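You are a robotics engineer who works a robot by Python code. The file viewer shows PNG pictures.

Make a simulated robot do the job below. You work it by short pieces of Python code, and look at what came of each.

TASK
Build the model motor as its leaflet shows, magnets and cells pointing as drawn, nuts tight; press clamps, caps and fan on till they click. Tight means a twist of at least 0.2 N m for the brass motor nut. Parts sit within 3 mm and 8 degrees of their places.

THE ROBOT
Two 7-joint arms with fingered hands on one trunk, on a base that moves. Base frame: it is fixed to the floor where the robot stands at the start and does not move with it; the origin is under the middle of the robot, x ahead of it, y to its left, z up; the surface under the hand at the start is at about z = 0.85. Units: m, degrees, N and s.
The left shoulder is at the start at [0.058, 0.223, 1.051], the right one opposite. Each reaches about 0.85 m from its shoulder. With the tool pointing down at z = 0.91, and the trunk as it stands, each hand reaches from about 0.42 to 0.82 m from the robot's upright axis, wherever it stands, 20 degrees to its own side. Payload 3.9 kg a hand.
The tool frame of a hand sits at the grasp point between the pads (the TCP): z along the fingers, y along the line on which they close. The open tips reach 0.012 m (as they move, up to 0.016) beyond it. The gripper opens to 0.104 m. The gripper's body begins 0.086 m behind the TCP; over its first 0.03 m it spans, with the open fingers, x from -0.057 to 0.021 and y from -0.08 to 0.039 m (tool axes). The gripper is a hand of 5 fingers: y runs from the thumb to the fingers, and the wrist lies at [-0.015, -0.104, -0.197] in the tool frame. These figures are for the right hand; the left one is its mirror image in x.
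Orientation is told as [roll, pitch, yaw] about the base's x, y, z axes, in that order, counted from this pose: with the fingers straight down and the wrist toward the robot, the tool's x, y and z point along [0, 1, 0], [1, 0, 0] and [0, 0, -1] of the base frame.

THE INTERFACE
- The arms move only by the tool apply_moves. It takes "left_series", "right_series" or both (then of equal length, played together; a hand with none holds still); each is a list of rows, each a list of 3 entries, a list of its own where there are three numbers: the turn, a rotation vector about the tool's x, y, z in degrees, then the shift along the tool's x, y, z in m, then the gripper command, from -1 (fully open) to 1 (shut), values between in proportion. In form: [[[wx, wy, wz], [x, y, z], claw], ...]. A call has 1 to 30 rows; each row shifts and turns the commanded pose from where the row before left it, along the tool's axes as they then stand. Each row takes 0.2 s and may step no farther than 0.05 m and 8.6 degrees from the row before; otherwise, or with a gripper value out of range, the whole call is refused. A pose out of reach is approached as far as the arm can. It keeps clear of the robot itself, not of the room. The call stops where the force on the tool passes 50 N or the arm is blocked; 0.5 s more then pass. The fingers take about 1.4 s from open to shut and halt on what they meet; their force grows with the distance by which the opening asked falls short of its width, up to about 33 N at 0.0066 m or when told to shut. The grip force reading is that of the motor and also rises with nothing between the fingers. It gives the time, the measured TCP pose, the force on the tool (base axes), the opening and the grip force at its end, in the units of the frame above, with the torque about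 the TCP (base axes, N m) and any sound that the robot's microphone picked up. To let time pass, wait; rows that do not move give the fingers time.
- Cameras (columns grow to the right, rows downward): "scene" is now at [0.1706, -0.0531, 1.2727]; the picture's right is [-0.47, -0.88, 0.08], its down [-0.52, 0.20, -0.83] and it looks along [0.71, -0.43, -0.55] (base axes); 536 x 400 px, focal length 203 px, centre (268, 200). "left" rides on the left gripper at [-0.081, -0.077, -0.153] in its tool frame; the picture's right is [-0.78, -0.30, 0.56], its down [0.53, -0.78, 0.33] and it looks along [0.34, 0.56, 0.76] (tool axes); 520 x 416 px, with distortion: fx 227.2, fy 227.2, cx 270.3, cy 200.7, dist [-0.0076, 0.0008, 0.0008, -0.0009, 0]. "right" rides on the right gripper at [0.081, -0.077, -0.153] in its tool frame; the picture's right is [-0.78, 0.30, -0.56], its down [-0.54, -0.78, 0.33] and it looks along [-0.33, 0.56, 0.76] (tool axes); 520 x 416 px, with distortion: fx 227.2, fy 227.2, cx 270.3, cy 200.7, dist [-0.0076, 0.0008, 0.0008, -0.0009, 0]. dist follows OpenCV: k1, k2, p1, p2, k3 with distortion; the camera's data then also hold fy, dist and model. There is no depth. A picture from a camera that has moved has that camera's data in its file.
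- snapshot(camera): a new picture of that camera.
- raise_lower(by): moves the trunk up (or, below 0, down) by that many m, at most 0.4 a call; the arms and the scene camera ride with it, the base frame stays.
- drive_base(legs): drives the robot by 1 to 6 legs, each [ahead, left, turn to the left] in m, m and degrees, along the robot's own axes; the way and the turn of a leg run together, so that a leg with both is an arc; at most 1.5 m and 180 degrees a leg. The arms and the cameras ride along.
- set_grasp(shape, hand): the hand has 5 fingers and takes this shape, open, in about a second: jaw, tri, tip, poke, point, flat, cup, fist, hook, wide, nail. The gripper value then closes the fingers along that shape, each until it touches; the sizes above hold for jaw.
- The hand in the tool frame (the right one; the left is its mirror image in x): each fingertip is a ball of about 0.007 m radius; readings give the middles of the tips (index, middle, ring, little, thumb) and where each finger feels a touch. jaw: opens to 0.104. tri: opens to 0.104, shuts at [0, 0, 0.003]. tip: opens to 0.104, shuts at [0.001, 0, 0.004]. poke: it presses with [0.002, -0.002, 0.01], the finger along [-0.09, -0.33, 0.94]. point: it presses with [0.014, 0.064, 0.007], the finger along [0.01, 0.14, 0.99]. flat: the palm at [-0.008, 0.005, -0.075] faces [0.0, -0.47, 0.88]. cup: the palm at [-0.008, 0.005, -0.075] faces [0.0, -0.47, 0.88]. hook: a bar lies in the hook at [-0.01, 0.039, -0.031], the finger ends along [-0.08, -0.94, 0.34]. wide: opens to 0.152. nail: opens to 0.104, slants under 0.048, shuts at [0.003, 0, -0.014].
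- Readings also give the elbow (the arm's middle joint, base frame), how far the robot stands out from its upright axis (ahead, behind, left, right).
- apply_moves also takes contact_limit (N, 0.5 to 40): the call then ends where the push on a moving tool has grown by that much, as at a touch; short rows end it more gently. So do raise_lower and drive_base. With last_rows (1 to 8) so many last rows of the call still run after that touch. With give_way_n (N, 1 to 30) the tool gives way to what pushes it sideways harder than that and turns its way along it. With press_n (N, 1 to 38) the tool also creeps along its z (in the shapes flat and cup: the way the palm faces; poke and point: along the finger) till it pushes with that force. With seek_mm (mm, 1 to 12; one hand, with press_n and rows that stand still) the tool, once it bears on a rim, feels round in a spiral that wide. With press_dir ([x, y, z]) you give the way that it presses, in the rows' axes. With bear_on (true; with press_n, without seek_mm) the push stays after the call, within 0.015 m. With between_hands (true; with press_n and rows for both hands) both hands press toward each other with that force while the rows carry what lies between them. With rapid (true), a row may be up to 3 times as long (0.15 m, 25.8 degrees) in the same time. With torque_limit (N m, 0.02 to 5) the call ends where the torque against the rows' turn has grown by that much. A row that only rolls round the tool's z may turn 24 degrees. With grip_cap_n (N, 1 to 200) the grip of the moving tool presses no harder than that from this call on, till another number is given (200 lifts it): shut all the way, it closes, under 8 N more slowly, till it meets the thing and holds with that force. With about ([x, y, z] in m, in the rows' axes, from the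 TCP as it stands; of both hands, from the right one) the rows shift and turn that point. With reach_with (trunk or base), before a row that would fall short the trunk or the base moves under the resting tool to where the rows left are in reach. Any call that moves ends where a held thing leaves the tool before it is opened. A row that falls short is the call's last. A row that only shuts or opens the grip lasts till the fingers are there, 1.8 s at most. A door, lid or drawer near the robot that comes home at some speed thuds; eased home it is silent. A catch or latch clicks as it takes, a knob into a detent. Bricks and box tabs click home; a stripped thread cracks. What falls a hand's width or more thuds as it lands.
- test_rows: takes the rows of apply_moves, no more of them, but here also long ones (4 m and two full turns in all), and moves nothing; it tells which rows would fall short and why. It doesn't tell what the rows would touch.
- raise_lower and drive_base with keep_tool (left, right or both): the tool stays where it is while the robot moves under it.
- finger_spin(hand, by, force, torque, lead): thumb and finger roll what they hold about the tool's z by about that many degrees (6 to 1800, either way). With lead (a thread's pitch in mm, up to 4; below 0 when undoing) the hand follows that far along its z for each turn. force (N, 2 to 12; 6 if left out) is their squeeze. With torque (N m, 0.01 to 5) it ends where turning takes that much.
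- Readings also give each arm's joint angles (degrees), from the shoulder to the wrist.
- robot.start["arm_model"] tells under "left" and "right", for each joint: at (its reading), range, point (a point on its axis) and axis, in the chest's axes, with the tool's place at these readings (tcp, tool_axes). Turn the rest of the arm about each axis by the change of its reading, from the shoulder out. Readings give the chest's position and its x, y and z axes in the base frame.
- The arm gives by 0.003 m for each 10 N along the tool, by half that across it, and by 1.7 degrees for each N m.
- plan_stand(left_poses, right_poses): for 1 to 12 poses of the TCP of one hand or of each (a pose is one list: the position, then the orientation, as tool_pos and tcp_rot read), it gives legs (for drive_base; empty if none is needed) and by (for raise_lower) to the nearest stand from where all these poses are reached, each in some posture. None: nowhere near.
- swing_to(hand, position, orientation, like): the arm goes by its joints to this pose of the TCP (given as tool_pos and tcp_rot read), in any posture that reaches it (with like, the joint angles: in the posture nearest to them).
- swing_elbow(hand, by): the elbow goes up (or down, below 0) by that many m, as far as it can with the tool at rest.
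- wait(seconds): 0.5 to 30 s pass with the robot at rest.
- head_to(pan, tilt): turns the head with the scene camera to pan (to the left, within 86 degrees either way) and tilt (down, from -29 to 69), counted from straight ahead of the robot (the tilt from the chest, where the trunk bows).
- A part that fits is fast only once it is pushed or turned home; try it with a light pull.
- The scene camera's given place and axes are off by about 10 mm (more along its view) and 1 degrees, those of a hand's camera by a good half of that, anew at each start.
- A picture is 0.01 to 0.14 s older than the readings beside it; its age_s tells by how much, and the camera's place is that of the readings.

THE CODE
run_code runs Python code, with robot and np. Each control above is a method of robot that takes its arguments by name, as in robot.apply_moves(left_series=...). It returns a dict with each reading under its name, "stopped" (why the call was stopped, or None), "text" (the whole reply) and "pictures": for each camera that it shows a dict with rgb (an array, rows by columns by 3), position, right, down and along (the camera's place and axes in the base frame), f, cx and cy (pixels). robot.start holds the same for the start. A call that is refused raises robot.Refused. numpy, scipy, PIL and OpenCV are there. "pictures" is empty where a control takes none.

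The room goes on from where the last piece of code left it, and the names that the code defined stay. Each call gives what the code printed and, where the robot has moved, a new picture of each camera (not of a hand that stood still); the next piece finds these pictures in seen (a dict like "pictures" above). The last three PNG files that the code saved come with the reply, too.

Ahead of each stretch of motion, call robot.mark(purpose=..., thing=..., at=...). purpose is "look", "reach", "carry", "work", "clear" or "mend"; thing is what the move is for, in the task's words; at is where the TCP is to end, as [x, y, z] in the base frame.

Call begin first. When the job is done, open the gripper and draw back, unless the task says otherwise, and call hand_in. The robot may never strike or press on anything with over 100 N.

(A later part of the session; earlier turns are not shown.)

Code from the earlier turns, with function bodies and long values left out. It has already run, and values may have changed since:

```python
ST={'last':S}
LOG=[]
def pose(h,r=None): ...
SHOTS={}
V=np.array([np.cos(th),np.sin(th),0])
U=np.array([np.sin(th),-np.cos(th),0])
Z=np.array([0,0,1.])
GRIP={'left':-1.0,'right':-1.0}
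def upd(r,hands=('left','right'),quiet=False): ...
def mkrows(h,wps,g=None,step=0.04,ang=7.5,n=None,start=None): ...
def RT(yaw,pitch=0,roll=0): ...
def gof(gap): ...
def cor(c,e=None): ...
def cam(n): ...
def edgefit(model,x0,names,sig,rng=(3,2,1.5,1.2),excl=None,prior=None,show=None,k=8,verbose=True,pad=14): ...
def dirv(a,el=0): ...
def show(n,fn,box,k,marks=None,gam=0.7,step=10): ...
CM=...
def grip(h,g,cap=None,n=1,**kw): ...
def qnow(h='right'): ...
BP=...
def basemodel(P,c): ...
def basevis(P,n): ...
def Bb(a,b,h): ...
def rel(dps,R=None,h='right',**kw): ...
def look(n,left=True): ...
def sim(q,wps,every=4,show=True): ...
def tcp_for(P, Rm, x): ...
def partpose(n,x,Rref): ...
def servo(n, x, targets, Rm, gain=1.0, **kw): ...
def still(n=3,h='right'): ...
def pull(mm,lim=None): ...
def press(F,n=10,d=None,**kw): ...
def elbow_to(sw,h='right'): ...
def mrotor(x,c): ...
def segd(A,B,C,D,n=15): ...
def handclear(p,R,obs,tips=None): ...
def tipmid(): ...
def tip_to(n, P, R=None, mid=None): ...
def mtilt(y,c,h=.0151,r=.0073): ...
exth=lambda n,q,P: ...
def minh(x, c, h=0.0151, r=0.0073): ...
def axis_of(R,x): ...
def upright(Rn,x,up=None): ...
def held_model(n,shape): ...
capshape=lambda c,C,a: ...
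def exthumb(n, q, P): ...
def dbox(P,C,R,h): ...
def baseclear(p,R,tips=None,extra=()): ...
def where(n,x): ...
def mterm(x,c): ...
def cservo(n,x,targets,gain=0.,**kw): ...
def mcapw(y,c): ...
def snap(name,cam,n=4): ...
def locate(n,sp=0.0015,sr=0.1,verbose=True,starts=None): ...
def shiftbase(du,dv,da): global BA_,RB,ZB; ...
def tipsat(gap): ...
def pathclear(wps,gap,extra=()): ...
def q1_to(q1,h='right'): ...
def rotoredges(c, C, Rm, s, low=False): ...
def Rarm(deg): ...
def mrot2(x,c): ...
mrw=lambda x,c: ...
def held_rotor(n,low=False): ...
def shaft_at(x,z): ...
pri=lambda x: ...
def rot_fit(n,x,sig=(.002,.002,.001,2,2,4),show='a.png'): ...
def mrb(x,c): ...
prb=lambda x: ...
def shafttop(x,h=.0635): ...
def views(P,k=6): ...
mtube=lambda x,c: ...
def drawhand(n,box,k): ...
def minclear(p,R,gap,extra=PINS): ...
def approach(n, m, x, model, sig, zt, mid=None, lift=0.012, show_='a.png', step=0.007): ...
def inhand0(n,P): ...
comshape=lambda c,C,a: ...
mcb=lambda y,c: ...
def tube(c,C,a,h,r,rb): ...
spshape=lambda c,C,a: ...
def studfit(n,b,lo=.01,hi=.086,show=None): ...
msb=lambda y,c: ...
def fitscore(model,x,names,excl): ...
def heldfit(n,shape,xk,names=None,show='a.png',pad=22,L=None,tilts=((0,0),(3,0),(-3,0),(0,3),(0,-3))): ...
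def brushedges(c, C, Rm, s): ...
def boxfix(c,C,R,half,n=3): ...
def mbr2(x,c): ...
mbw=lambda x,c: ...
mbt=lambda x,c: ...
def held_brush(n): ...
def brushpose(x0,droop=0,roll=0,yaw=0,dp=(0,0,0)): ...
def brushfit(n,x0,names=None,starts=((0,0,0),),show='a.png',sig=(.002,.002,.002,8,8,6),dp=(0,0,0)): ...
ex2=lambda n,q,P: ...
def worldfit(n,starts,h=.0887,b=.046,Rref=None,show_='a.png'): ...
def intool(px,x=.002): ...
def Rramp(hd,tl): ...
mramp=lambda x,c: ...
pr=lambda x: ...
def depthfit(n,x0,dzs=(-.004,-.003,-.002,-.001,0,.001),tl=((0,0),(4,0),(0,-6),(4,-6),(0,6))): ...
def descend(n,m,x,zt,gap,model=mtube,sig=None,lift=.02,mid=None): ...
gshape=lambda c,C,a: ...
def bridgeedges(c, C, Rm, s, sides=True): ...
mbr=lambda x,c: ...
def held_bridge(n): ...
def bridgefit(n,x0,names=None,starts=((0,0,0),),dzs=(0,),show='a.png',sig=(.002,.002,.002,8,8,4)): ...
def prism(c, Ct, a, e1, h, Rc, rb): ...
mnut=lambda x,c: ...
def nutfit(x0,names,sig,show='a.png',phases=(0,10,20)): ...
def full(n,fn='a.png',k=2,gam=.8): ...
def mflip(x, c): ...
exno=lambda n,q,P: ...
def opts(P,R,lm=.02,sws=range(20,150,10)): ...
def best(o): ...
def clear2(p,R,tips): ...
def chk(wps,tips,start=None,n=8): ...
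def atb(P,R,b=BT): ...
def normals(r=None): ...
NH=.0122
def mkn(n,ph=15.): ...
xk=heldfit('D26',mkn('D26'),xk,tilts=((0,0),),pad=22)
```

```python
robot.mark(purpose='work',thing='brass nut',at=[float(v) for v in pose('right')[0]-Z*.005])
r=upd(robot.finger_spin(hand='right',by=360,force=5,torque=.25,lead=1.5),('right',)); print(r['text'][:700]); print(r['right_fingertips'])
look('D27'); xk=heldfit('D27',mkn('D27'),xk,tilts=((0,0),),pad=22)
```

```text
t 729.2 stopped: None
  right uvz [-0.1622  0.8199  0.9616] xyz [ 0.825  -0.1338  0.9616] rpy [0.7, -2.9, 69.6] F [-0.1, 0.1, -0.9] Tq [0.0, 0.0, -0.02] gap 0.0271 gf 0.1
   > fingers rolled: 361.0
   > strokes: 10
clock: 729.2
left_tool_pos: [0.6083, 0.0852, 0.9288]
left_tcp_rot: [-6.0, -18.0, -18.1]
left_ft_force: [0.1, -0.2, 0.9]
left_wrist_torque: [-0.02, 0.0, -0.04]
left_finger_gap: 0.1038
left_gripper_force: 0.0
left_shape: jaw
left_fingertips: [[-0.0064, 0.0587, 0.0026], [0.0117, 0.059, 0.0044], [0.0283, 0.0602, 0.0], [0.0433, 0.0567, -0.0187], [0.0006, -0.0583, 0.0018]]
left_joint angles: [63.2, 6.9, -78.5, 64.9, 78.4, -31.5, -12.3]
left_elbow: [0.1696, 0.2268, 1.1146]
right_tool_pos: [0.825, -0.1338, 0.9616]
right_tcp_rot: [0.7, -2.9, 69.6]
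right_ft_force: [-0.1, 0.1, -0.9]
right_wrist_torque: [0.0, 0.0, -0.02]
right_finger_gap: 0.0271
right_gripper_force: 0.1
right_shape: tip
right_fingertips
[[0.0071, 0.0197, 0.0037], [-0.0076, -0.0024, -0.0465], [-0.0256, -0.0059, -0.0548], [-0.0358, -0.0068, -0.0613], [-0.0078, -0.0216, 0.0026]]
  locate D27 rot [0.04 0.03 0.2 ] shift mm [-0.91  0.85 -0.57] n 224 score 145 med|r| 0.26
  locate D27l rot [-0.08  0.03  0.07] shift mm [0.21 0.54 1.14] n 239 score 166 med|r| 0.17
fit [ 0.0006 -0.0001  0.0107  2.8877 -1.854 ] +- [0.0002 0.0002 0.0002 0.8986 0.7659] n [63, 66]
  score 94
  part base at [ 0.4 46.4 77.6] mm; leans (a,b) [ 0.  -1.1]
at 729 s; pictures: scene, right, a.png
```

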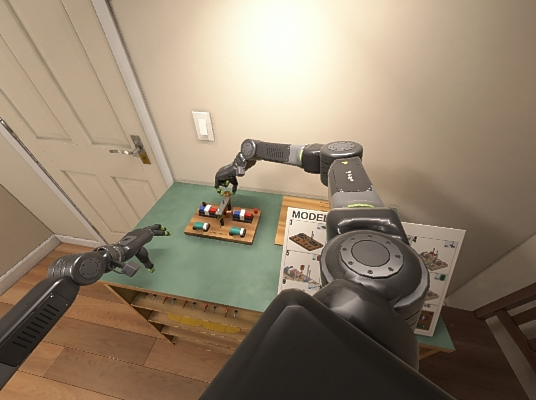

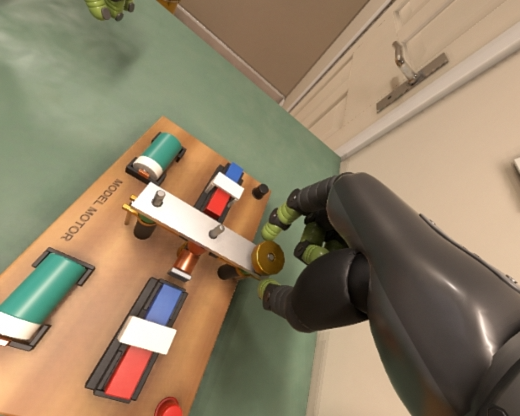

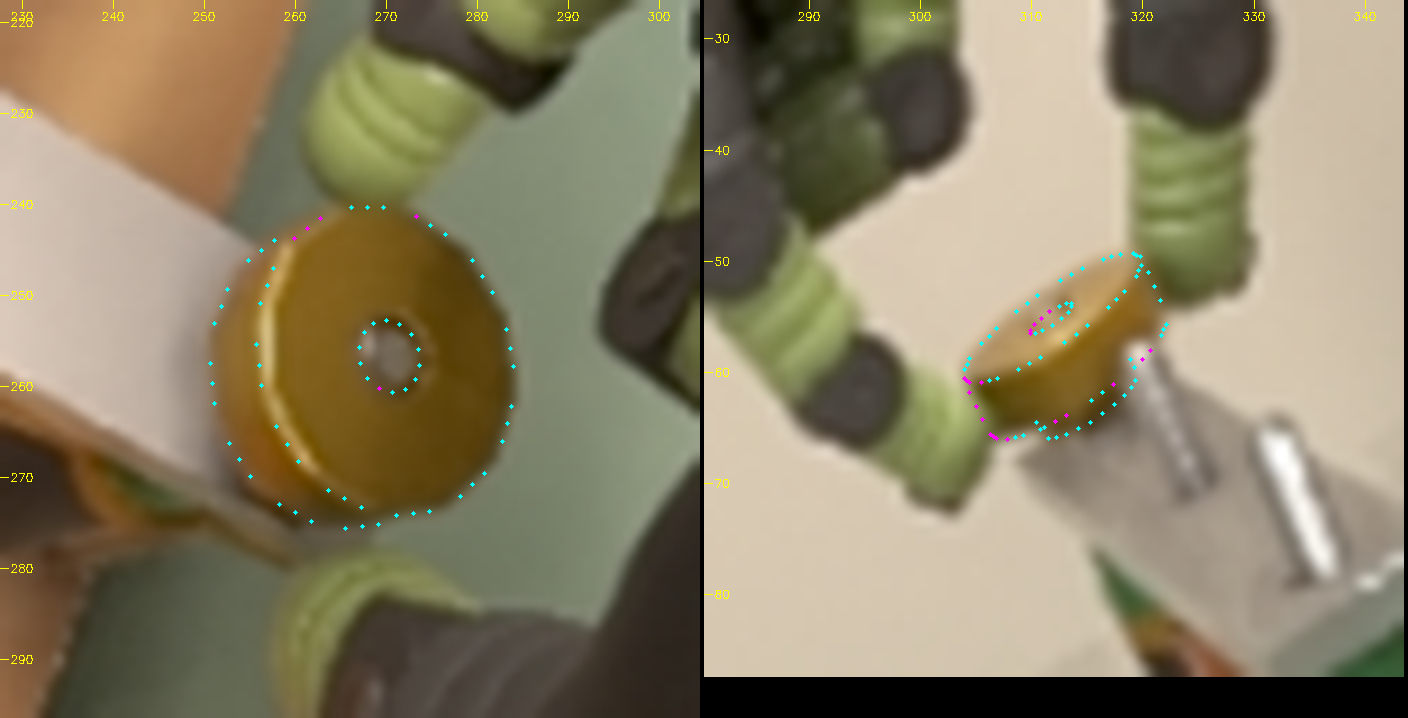

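```python
def spin(by,lead,torque=.25,force=5):
    r=upd(robot.finger_spin(hand='right',by=by,force=force,torque=torque,lead=lead),('right',)); print([l for l in r['text'].split('\n') if not l.startswith(('left_','right_','chest','head','stands','robot x','trunk'))]); return r
r=spin(1080,.8)
look('D28'); xk=heldfit('D28',mkn('D28'),xk,tilts=((0,0),),pad=22)
```

```text
t 819.0 stopped: it turns too hard, or the strokes slip, at about 0.07 N m
  right uvz [-0.1714  0.8331  0.9661] xyz [ 0.8406 -0.1297  0.9661] rpy [-0.9, -3.8, 87.3] F [-0.6, 0.3, 0.3] Tq [0.01, 0.0, 0.02] gap 0.043 gf 0.0
   > fingers rolled: 982.0
   > strokes: 25
   > stopped: it turns too hard, or the strokes slip, at about 0.07 N m
['clock: 819.0', 'fingers rolled: 982.0', 'strokes: 25', 'stopped: it turns too hard, or the strokes slip, at about 0.07 N m']
  locate D28 rot [ 0.02 -0.01 -0.01] shift mm [-2.25  2.    1.14] n 114 score 50 med|r| 0.43
  locate D28l rot [-0.04 -0.02  0.08] shift mm [-1.97  2.35  1.18] n 149 score 78 med|r| 0.35
fit [-0.0016 -0.0053  0.0081 -3.4573 -8.1134] +- [0.0011 0.001  0.0008 4.1206 4.4588] n [6, 20]
  score 16
  part base at [-5.5 64.6 86.1] mm; leans (a,b) [ 9.5 -6.5]
at 819 s; pictures: scene, right, a.png
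```

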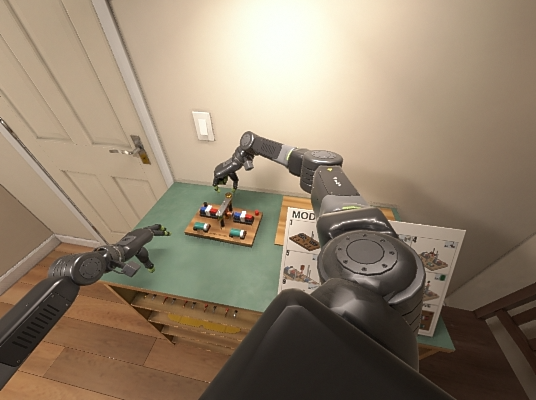

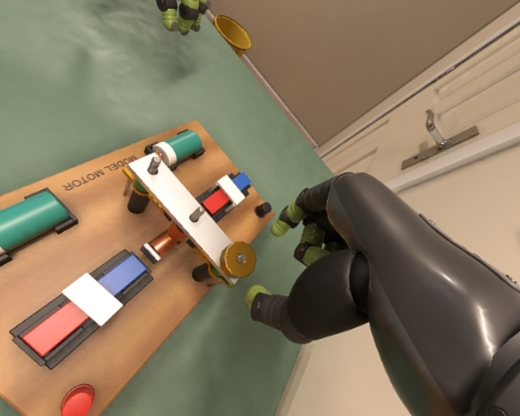

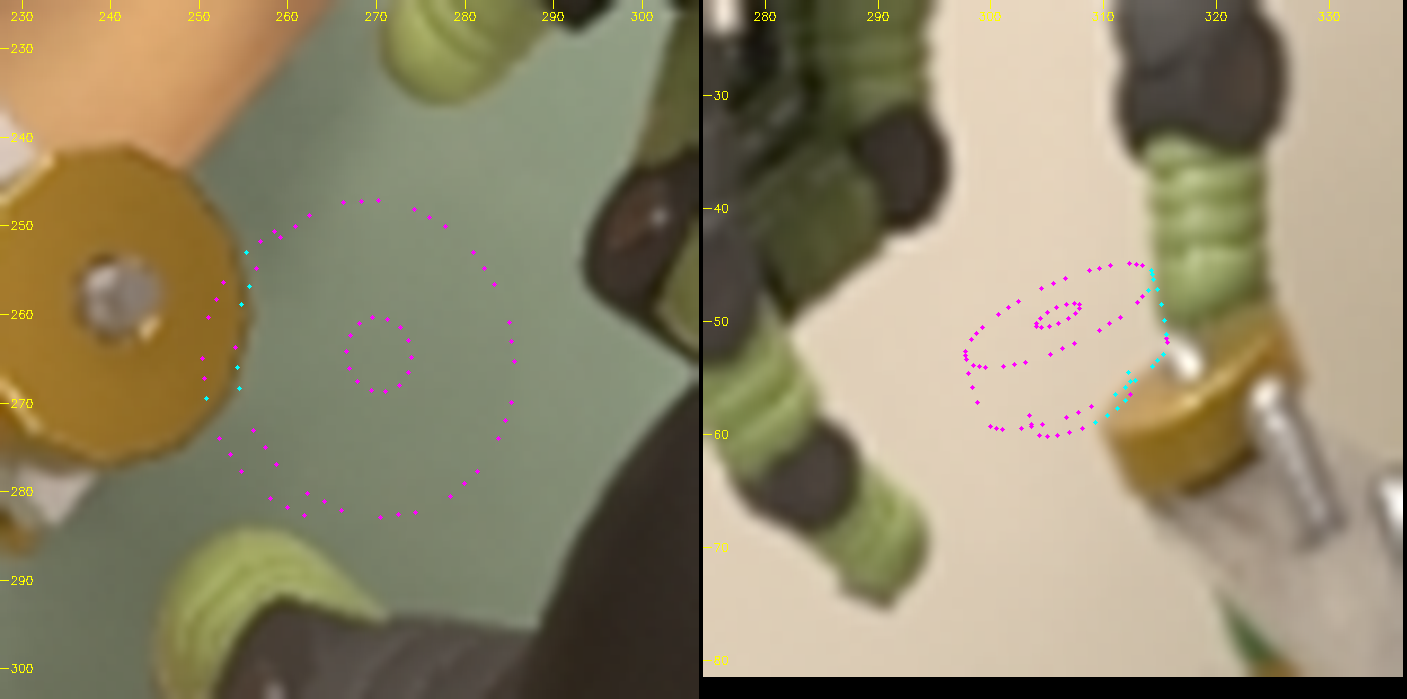

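```python
full('D28','a.png'); show('D28l','b.png',(255,30,515,215),5); show('D27l','c.png',(255,30,515,215),5)
print(ST['last']['text'])
print(BP)
```

```text
clock: 819.0
left_tool_pos: [0.6083, 0.0853, 0.9288]
left_tcp_rot: [-6.0, -18.0, -18.1]
left_ft_force: [0.3, 0.3, -0.1]
left_wrist_torque: [0.0, -0.01, -0.02]
left_finger_gap: 0.1038
left_gripper_force: 0.1
left_shape: jaw
left_fingertips: [[-0.0064, 0.0587, 0.0026], [0.0117, 0.059, 0.0044], [0.0283, 0.0602, 0.0], [0.0433, 0.0567, -0.0187], [0.0006, -0.0583, 0.0018]]
left_joint angles: [63.2, 6.9, -78.5, 65.0, 78.3, -31.4, -12.2]
left_elbow: [0.1696, 0.2268, 1.1146]
right_tool_pos: [0.8406, -0.1297, 0.9661]
right_tcp_rot: [-0.9, -3.8, 87.3]
right_ft_force: [-0.6, 0.3, 0.3]
right_wrist_torque: [0.01, 0.0, 0.02]
right_finger_gap: 0.043
right_gripper_force: 0.0
right_shape: tip
right_fingertips: [[-0.0001, 0.0278, 0.0044], [-0.0088, -0.004, -0.0467], [-0.025, -0.0076, -0.0561], [-0.0361, -0.008, -0.0624], [0.0002, -0.0292, 0.0038]]
right_joint angles: [69.2, 57.1, -71.9, 48.3, 118.4, -61.4, -67.3]
right_elbow: [0.5789, -0.392, 1.1998]
trunk travel left (down, up): [-0.375, 0.016]
robot x, y, heading: [0.1114, -0.1618, 42.2]
stands out: [0.618, 0.313, 0.314, 0.623]
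chest position: [0.09, -0.1797, 1.2609]
chest axes: [[0.7391, 0.6736, -0.0035], [-0.6736, 0.7391, 0.0023], [0.0042, 0.0007, 1.0]]
head pan, tilt: [-51.9, 42.0]
fingers rolled: 982.0
strokes: 25
stopped: it turns too hard, or the strokes slip, at about 0.07 N m
{'u': np.float64(-0.16319403306409944), 'v': np.float64(0.7736861329112859), 'z': np.float64(0.8727144987258), 'ang': np.float64(0.8973647953065804), 'A': np.float64(0.13421384238292924), 'B0': np.float64(-0.10678691018883169), 'B1': np.float64(0.06346412246398446), 'ca': 0.073, 'cb': -0.075, 'hl': np.float64(0.028985291907454223), 'hw': np.float64(0.016547785899466736), 'tip': np.float64(0.014387922352249144), 'hb': np.float64(0.010501975219240704), 'wt': 0.0025, 'ma': 0.073, 'ml': np.float64(0.038537516785229556), 'mw': np.float64(0.017958951173715692), 'mh': np.float64(0.010128852646669703), 'uw': 0.0115, 'ul': 0.0385, 'fh': 0.02, 'lh': 0.023, 'lt': np.float64(0.014162490929051946), 'iw': 0.009, 'il': 0.036, 'sb': 0.046, 'sr': np.float64(0.0028060958744471286), 'sh': np.float64(0.09033104911276227), 'pb': 0.061, 'pr': np.float64(0.0018754850353268277), 'ph': np.float64(0.05189413137812905), 'br': np.float64(0.009005173173834547), 'bh': np.float64(0.016208716321893062), 'ta': np.float64(0.1149818913436488), 'tb': 0.046, 'tr': np.float64(0.008949715925843116), 'th': np.float64(0.01095027507631521)}
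at 819 s; pictures: a.png, b.png, c.png
```

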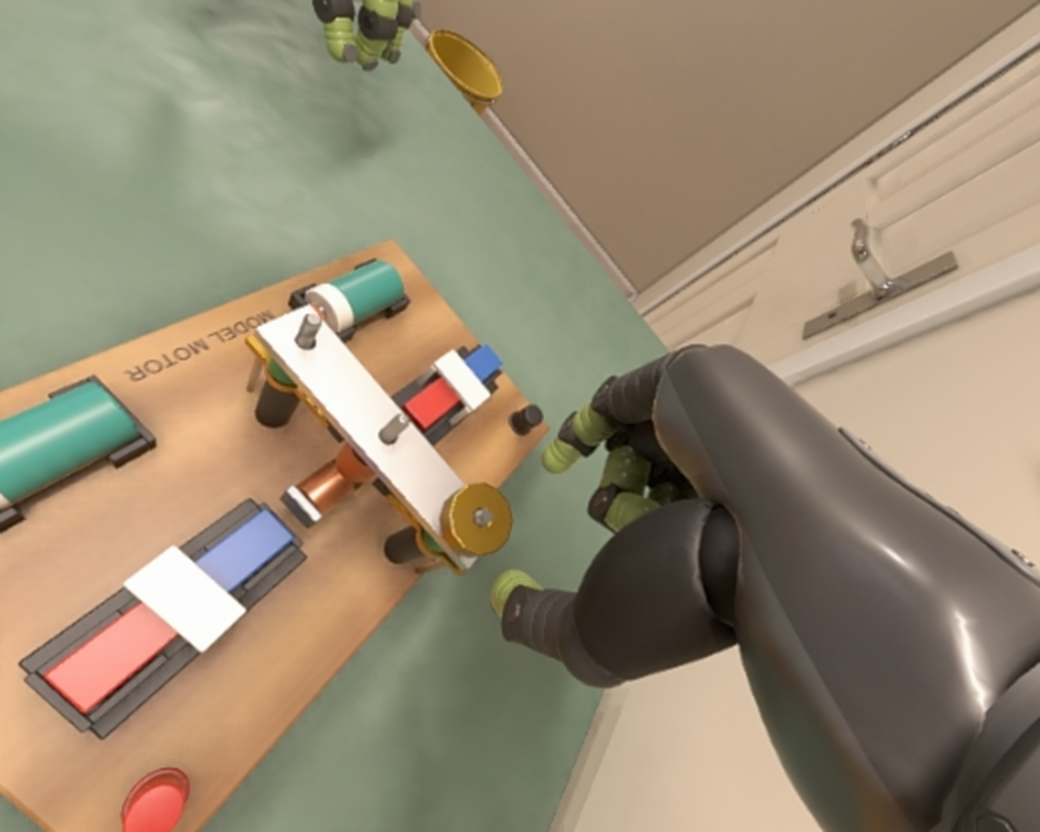

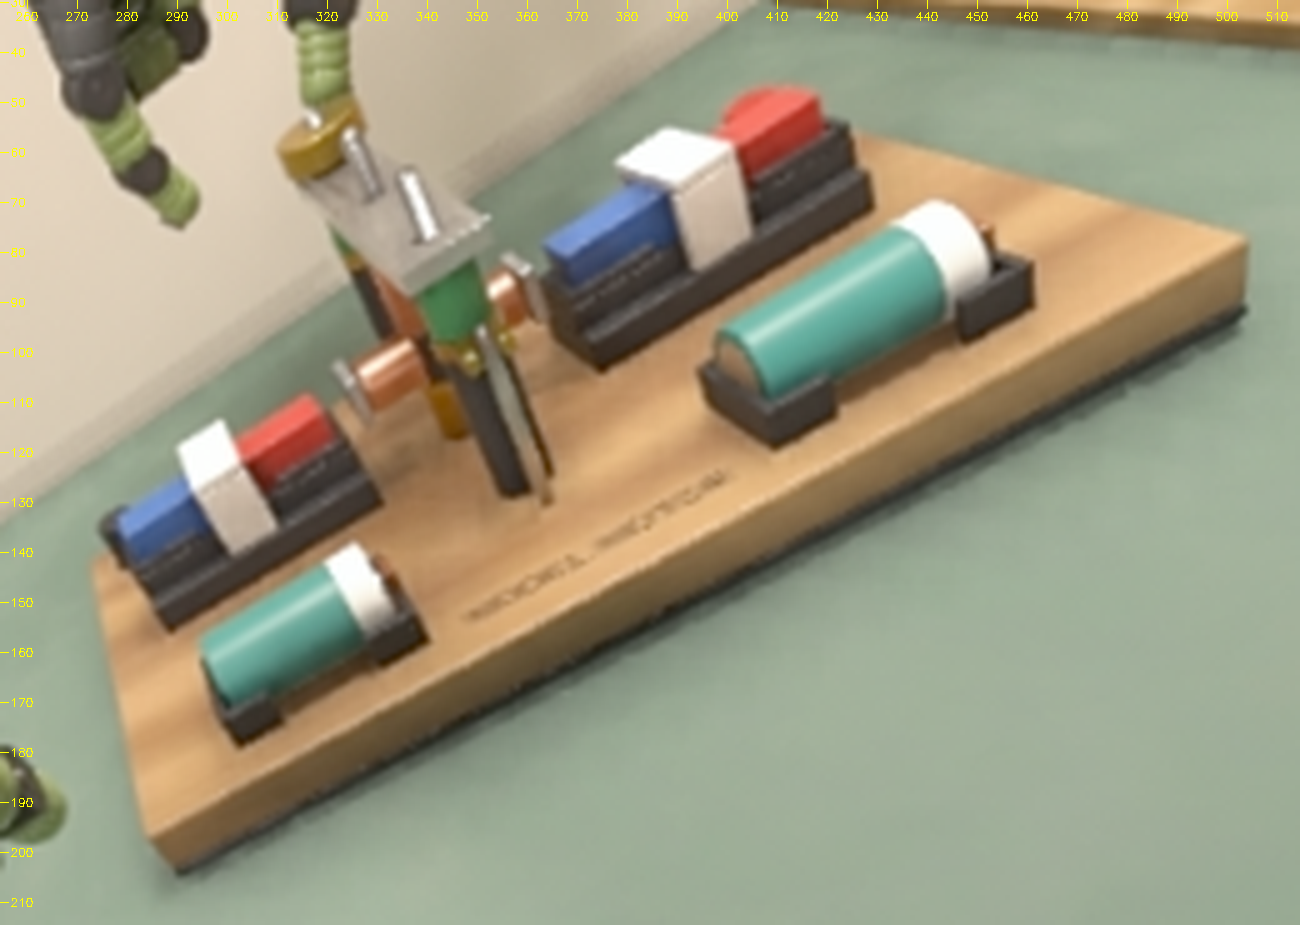

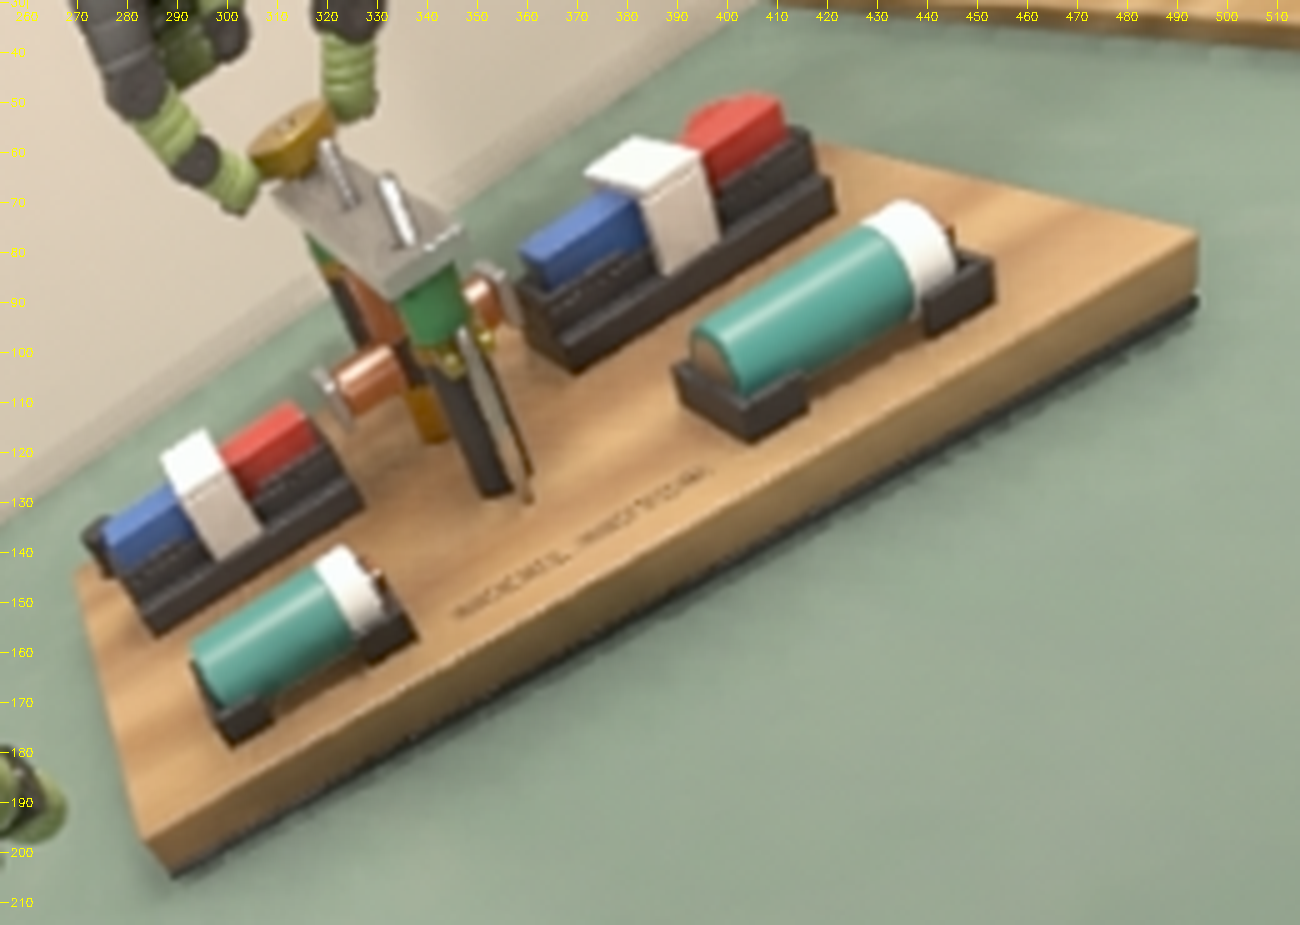

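```python
def refitbase(n,ref,starts=((0,0,0),)):
    c0=dict(cor(SHOTS[n])); cr=cam(ref)
    c=dict(cr); c['rgb']=SHOTS[n]['rgb']; CM[n]=c; vis=basevis(BP,n); best=None
    def md(x,cc):
        P=dict(BP); P['u']+=x[0]; P['v']+=x[1]; P['ang']+=x[2]; X,Tn,_=basemodel(P,cc); return X,Tn,vis
    for s in starts:
        x=edgefit(md,s,[n],[.01,.01,3],verbose=False); sc=fitscore(md,x,[n],exno)
        if best is None or sc>best[0]: best=(sc,x)
    print('score',round(best[0])); return edgefit(md,best[1],[n],[.01,.01,3],rng=(1.2,1),show='a.png',k=4)
dx=refitbase('D28l','D27l',[(a,b,c_) for a in (.003,.007) for b in (-.005,-.001) for c_ in (0,-1.5)])
```

```text
score 165
fit [ 0.0056 -0.0052 -2.22  ] +- [0.0001 0.0002 0.1043] n [258]
at 819 s; pictures: a.png
```

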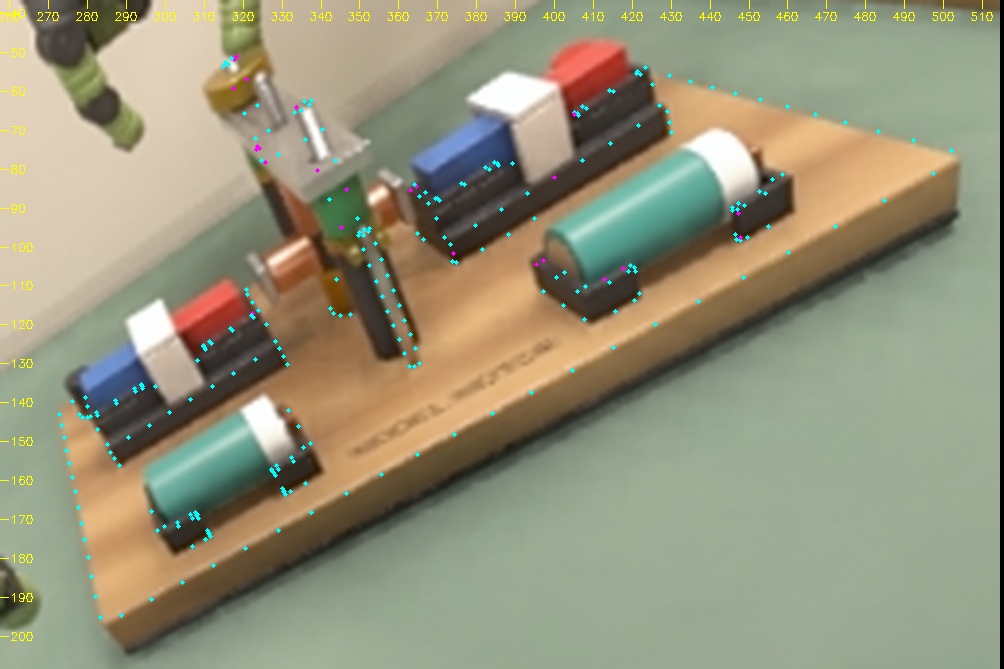

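```python
shiftbase(*dx)
locate('D28'); locate('D28l')
def nutw(names,b,h0=.074,show='a.png',phases=(0,10,20)):
    # nut on a stud: a,b,h of its underside, corner phase (table frame)
    def md(x,c):
        C=Bb(x[0],x[1],x[2]); a=Z; A=prism(c,C+a*NH,a,dirv(x[3]),.0081,.01355,.0031); n=len(A[0]); A[2][72:86]=False; return A
    res=[]
    for ph in phases:
        x=edgefit(md,[0,b,h0,ph],names,[.001,.001,.002,10],excl=exthumb,verbose=False); res.append((fitscore(md,x,names,exthumb),x))
    res.sort(key=lambda t:-t[0]); x=edgefit(md,res[0][1],names,[.001,.001,.002,10],excl=exthumb,rng=(1.2,1),show=show,pad=10,verbose=False)
    print('  nut a,b,h',(1e3*x[:3]).round(2),'phase %.1f'%(x[3]%30),[(round(s),round(float(y[3]%30),1)) for s,y in res]); return x
xa=nutw(['D28','D28l'],.046)
nutw(['D27','D27l'],.046,show=None) if False else None
```

```text
locate D28 rot [ 0.02 -0.08  0.1 ] shift mm [-1.72 -1.28 -1.65] n 185 score 112 med|r| 0.34
  locate D28l rot [-0.06  0.02  0.03] shift mm [0.2  0.69 1.12] n 217 score 152 med|r| 0.22
  nut a,b,h [-0.17 46.07 74.92] phase 7.5 [(79, 7.3), (79, 8.2), (75, 14.2)]
at 819 s; pictures: a.png
```

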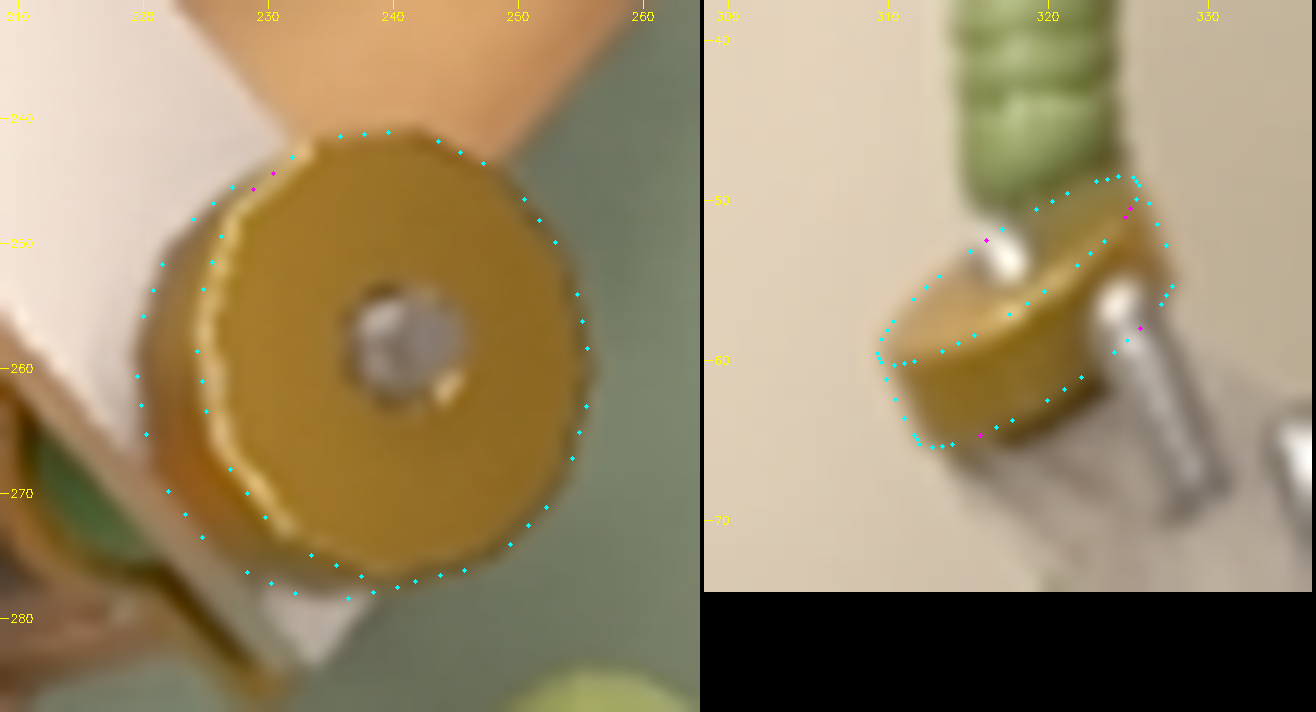

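```python
for r in LOG:
    if r.get('right_shape')=='tri' and r['right_finger_gap']<.036: print(r['right_finger_gap'],r['right_fingertips']); break
TB=np.array([0,.0002,.0036]); Rt=RT(82.5,-1,0); Pn=Bb(0,.046,xa[2]+.0080)
p1=tip_to('D28',Pn,Rt,mid=TB); q=sim(qnow(),[(p1,Rt)],every=2); sim(q,[(p1,RT(35,-1,0))],every=3)
robot.mark(purpose='reach',thing='brass nut',at=[float(v) for v in p1])
r=upd(robot.set_grasp(shape='tri',hand='right'),('right',)); GRIP['right']=-1; print(r['right_fingertips'])
rows=mkrows('right',[(p1,Rt)],None,.008,6); print(len(rows))
for row in rows[-3:]: row[2]=gof(.042)
GRIP['right']=gof(.042); r=upd(robot.apply_moves(right_series=rows+[[[0,0,0],[0,0,0],gof(.042)]],contact_limit=3),('right',)); print(r['right_fingertips'])
look('D29'); xa=nutw(['D29','D29l'],.046,xa[2]); c=cam('D29'); print('nut middle in tool',(1e3*c['R'].T@(Bb(0,.046,xa[2]+.008)-c['p'])).round(1)); full('D29','b.png')
```

```text
0.0346 [[0.0069, 0.025, 0.004], [-0.0093, 0.0252, 0.0038], [-0.025, -0.0066, -0.0542], [-0.036, -0.008, -0.062], [0.0004, -0.0253, 0.0034]]
   [-0.167  0.826  0.965] yaw  100 [ 69  62 -74  58 115 -54 -55] sw 92 leaf 38 wall 86
   [-0.159  0.82   0.962] yaw   89 [ 69  66 -79  68 106 -46 -35] sw 88 leaf 46 wall 113
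   [-0.155  0.816  0.961] yaw   82 [ 71  68 -81  73  99 -42 -22] sw 86 leaf 51 wall 124
   err 0.0000 min leaf 35 wall 74 margin 47 end [ 71  68 -81  73  99 -42 -22] sw 86
   [-0.155  0.816  0.961] yaw   79 [ 71  69 -83  75  96 -41 -16] sw 86 leaf 53 wall 123
   [-0.155  0.816  0.961] yaw   64 [ 74  70 -87  82  75 -40  18] sw 84 leaf 58 wall 122
   [-0.155  0.816  0.961] yaw   47 [ 74  69 -87  86  57 -48  47] sw 85 leaf 57 wall 125
   [-0.155  0.816  0.961] yaw   35 [ 74  67 -87  88  50 -56  63] sw 85 leaf 55 wall 130
   err 0.0002 min leaf 53 wall 122 margin 56 end [ 74  67 -87  88  50 -56  63] sw 85
t 819.9 stopped: None
  right uvz [-0.1711  0.8332  0.9661] xyz [ 0.8406 -0.1301  0.9661] rpy [-0.9, -3.9, 87.3] F [0.7, 0.3, 0.6] Tq [0.02, -0.01, 0.03] gap 0.1006 gf 0.1
[[0.0069, 0.0581, 0.003], [-0.0091, 0.0545, 0.0052], [-0.025, -0.0076, -0.0561], [-0.0361, -0.008, -0.0624], [0.0001, -0.0596, 0.0015]]
6
t 821.9 stopped: None
  right uvz [-0.1547  0.8146  0.9608] xyz [ 0.8174 -0.1389  0.9608] rpy [-0.1, -0.9, 62.0] F [0.1, 0.0, -0.7] Tq [-0.01, -0.02, -0.04] gap 0.0434 gf 0.0
   > right joints allow a turn about the tool's z of: [160.0, -50.0]
[[0.0088, 0.0269, 0.0038], [-0.0092, 0.0284, 0.0036], [-0.025, -0.0076, -0.0561], [-0.0361, -0.008, -0.0624], [0.0, -0.0292, 0.0032]]
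  locate D29 rot [-0.02  0.    0.08] shift mm [-0.99 -0.14 -1.23] n 224 score 144 med|r| 0.28
  locate D29l rot [-0.06  0.04  0.03] shift mm [0.26 0.64 1.2 ] n 224 score 161 med|r| 0.22
  nut a,b,h [ 0.06 45.82 74.7 ] phase 7.8 [(83, 8.1), (82, 6.7), (81, 10.6)]
nut middle in tool [0.1 0.7 4.2]
at 822 s; pictures: scene, right, a.png, b.png
```

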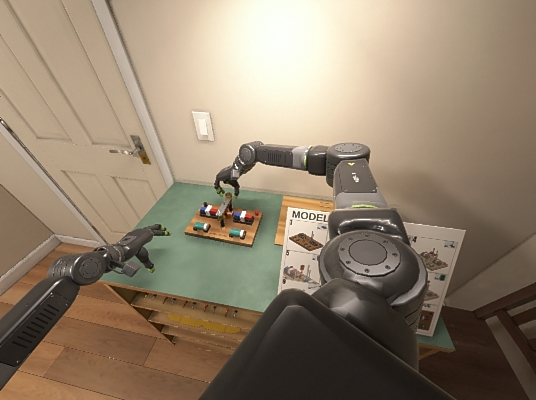

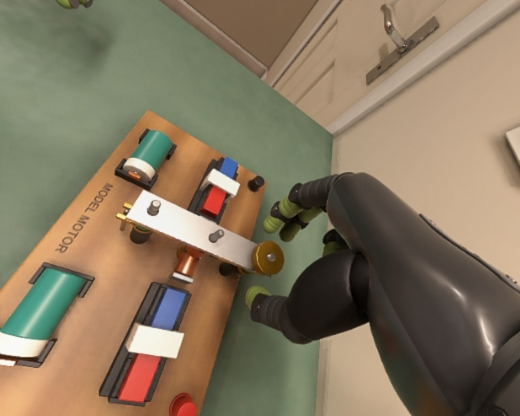

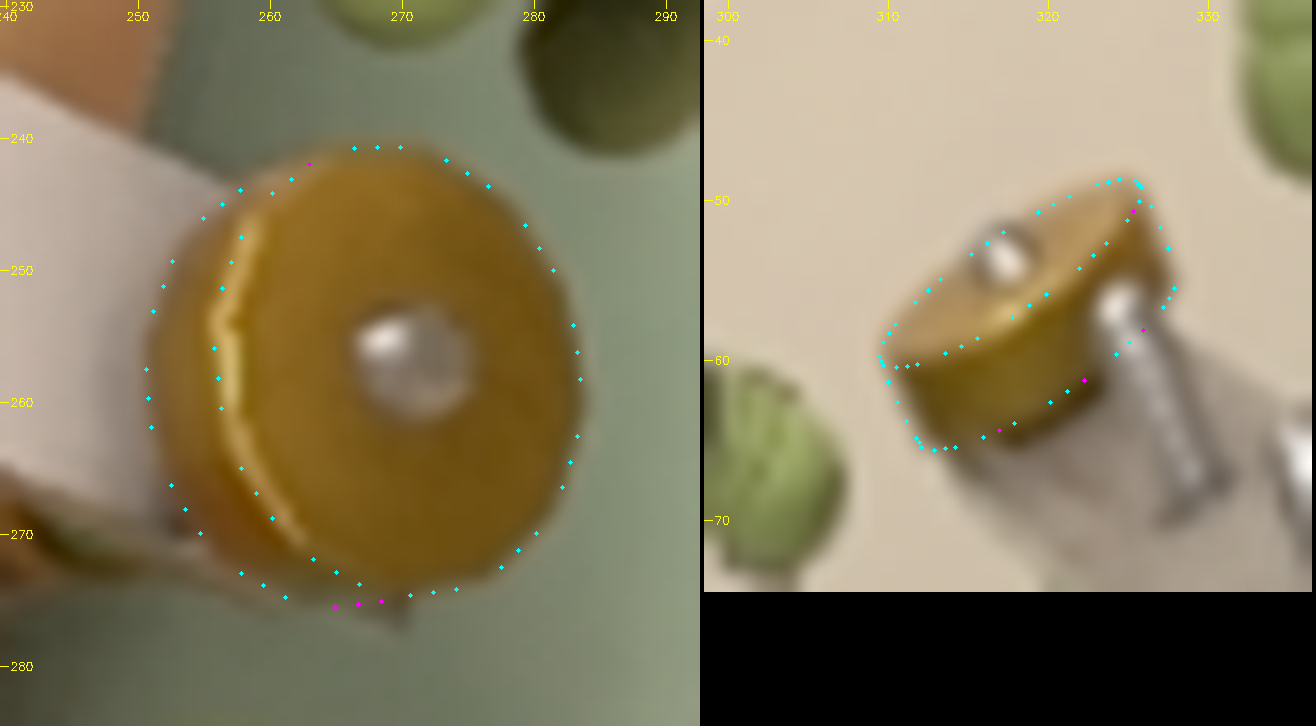

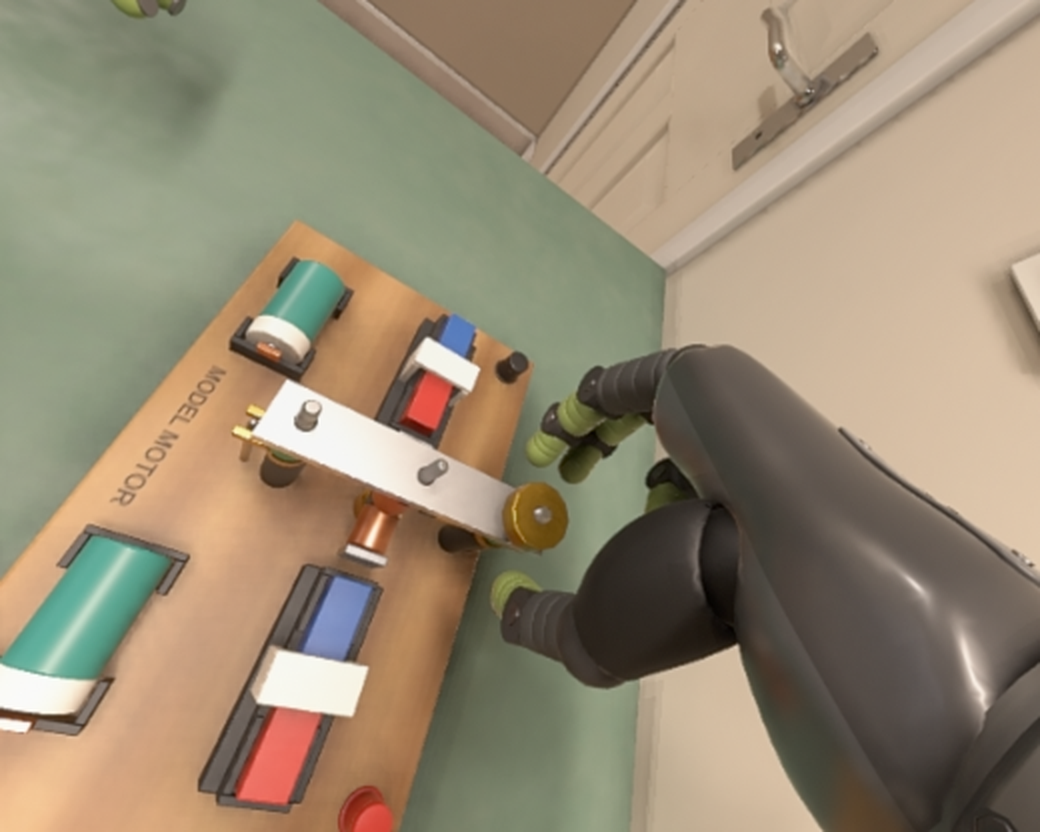

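```python
robot.mark(purpose='work',thing='brass nut',at=[float(v) for v in pose('right')[0]])
r=grip('right',1,cap=14,n=4); normals()
snap('D30','right'); locate('D30'); c=cam('D30'); print('nut middle in tool',(1e3*c['R'].T@(Bb(0,.046,xa[2]+.008)-c['p'])).round(1)); show('D30','b.png',(235,215,310,300),10)
```

```text
t 824.2 stopped: None
  right uvz [-0.1544  0.8134  0.9604] xyz [ 0.8162 -0.1388  0.9604] rpy [-0.2, -1.0, 62.1] F [1.3, 1.7, 0.4] Tq [0.05, -0.01, -0.03] gap 0.0177 gf 14.6
   > left_mean force: [0.05, 0.03, 0.02]
   > right_mean force: [0.78, 1.0, 0.2]
   > right_touch: [[0.0069, 0.0116, 0.0038], [-0.0063, 0.0116, 0.0034], -, -, [0.0002, -0.0128, 0.0032]]
   > right joints allow a turn about the tool's z of: [160.0, -50.0]
  tips [[0.0104, 0.0154, 0.0037], [-0.0091, 0.0148, 0.0036], [-0.0239, -0.0061, -0.0636], [-0.0363, -0.0053, -0.0703], [-0.0009, -0.0176, 0.0027]]
  finger 0 touch-tip tool [-3.5 -3.8  0.1] uvz [ 4.2  3.  -0.2]
  finger 1 touch-tip tool [ 2.8 -3.2 -0.2] uvz [ 2.8 -3.2  0.1]
  finger 4 touch-tip tool [1.1 4.8 0.5] uvz [-4.9 -0.5 -0.4]
  locate D30 rot [0.   0.03 0.03] shift mm [-2.03  0.69 -0.79] n 226 score 143 med|r| 0.26
nut middle in tool [-0.4  0.   4.2]
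at 824 s; pictures: scene, right, b.png
```

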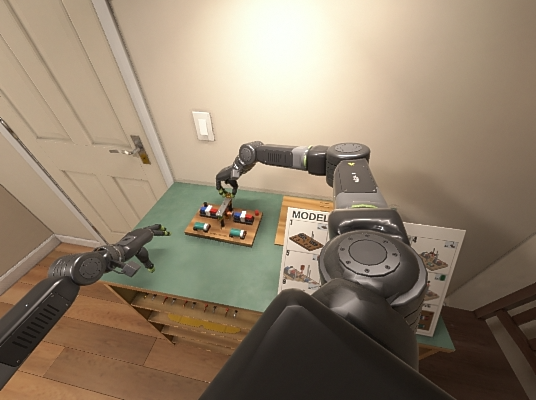

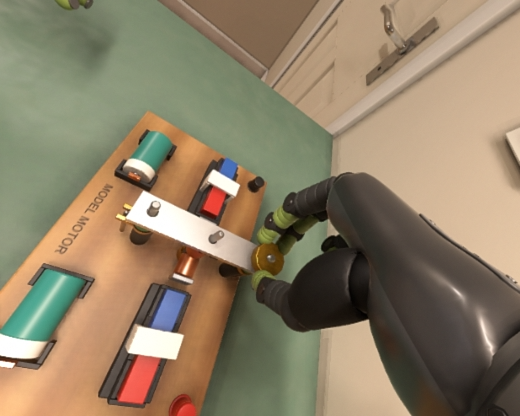

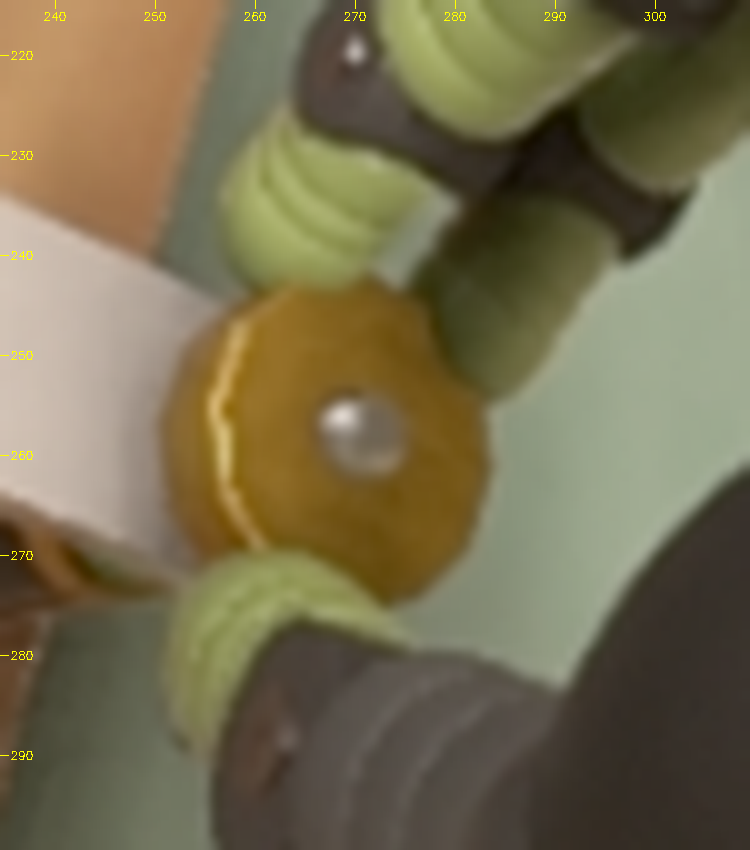

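```python
def twist(deg,step=3.,lim=.28,ab=(-.0002,.0003,.004),**kw):
    R=pose('right')[1]; ax=R.T@-Z; n=int(round(abs(deg)/step)); rows=[[(ax*deg/n).tolist(),[0,0,0],float(GRIP['right'])]]*n
    if lim: kw['torque_limit']=lim
    r=upd(robot.apply_moves(right_series=rows,about=list(ab),**kw),('right',)); t=r['right_fingertips']; print('  tips',t[0],t[1],t[4],[l for l in r['text'].split('\n') if 'heard' in l]); return r
def torque(n=8):
    o=[]
    for i in range(n):
        s=robot.snapshot(camera='scene')
        if 'right_wrist_torque' not in s: print(s['text'][:400]); return
        o.append(s['right_wrist_torque']+s['right_ft_force'])
    o=np.array(o); print('  torque,force mean',o.mean(0).round(3),'sd',o.std(0).round(3),'clock',s.get('clock')); return o.mean(0)
torque()
r=twist(24); torque()
look('D31'); xb=nutw(['D31','D31l'],.046,xa[2])
```

```text
taken
t 826.3 stopped: None
  right uvz [-0.1546  0.8132  0.9603] xyz [ 0.8161 -0.1386  0.9603] rpy [-0.1, -1.4, 38.3] F [2.2, -0.5, -0.1] Tq [0.03, -0.02, 0.09] gap 0.0171 gf 13.8
   > right_touch: [[0.0081, 0.01, 0.0039], [-0.007, 0.0111, 0.0028], -, -, [0.0, -0.0137, 0.0029]]
   > right joints allow a turn about the tool's z of: [140.0, -80.0]
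  tips [0.0096, 0.0141, 0.0043] [-0.0089, 0.0148, 0.0029] [-0.0019, -0.018, 0.0024] []
taken
  locate D31 rot [-0.01  0.03  0.08] shift mm [-1.93  1.   -0.74] n 218 score 145 med|r| 0.24
  locate D31l rot [-0.08  0.04  0.02] shift mm [0.17 0.6  1.13] n 228 score 158 med|r| 0.21
  nut a,b,h [ 0.35 45.79 74.48] phase 11.3 [(40, 9.7), (37, 24.7), (35, 25.3)]
at 826 s; pictures: scene, right, a.png
```

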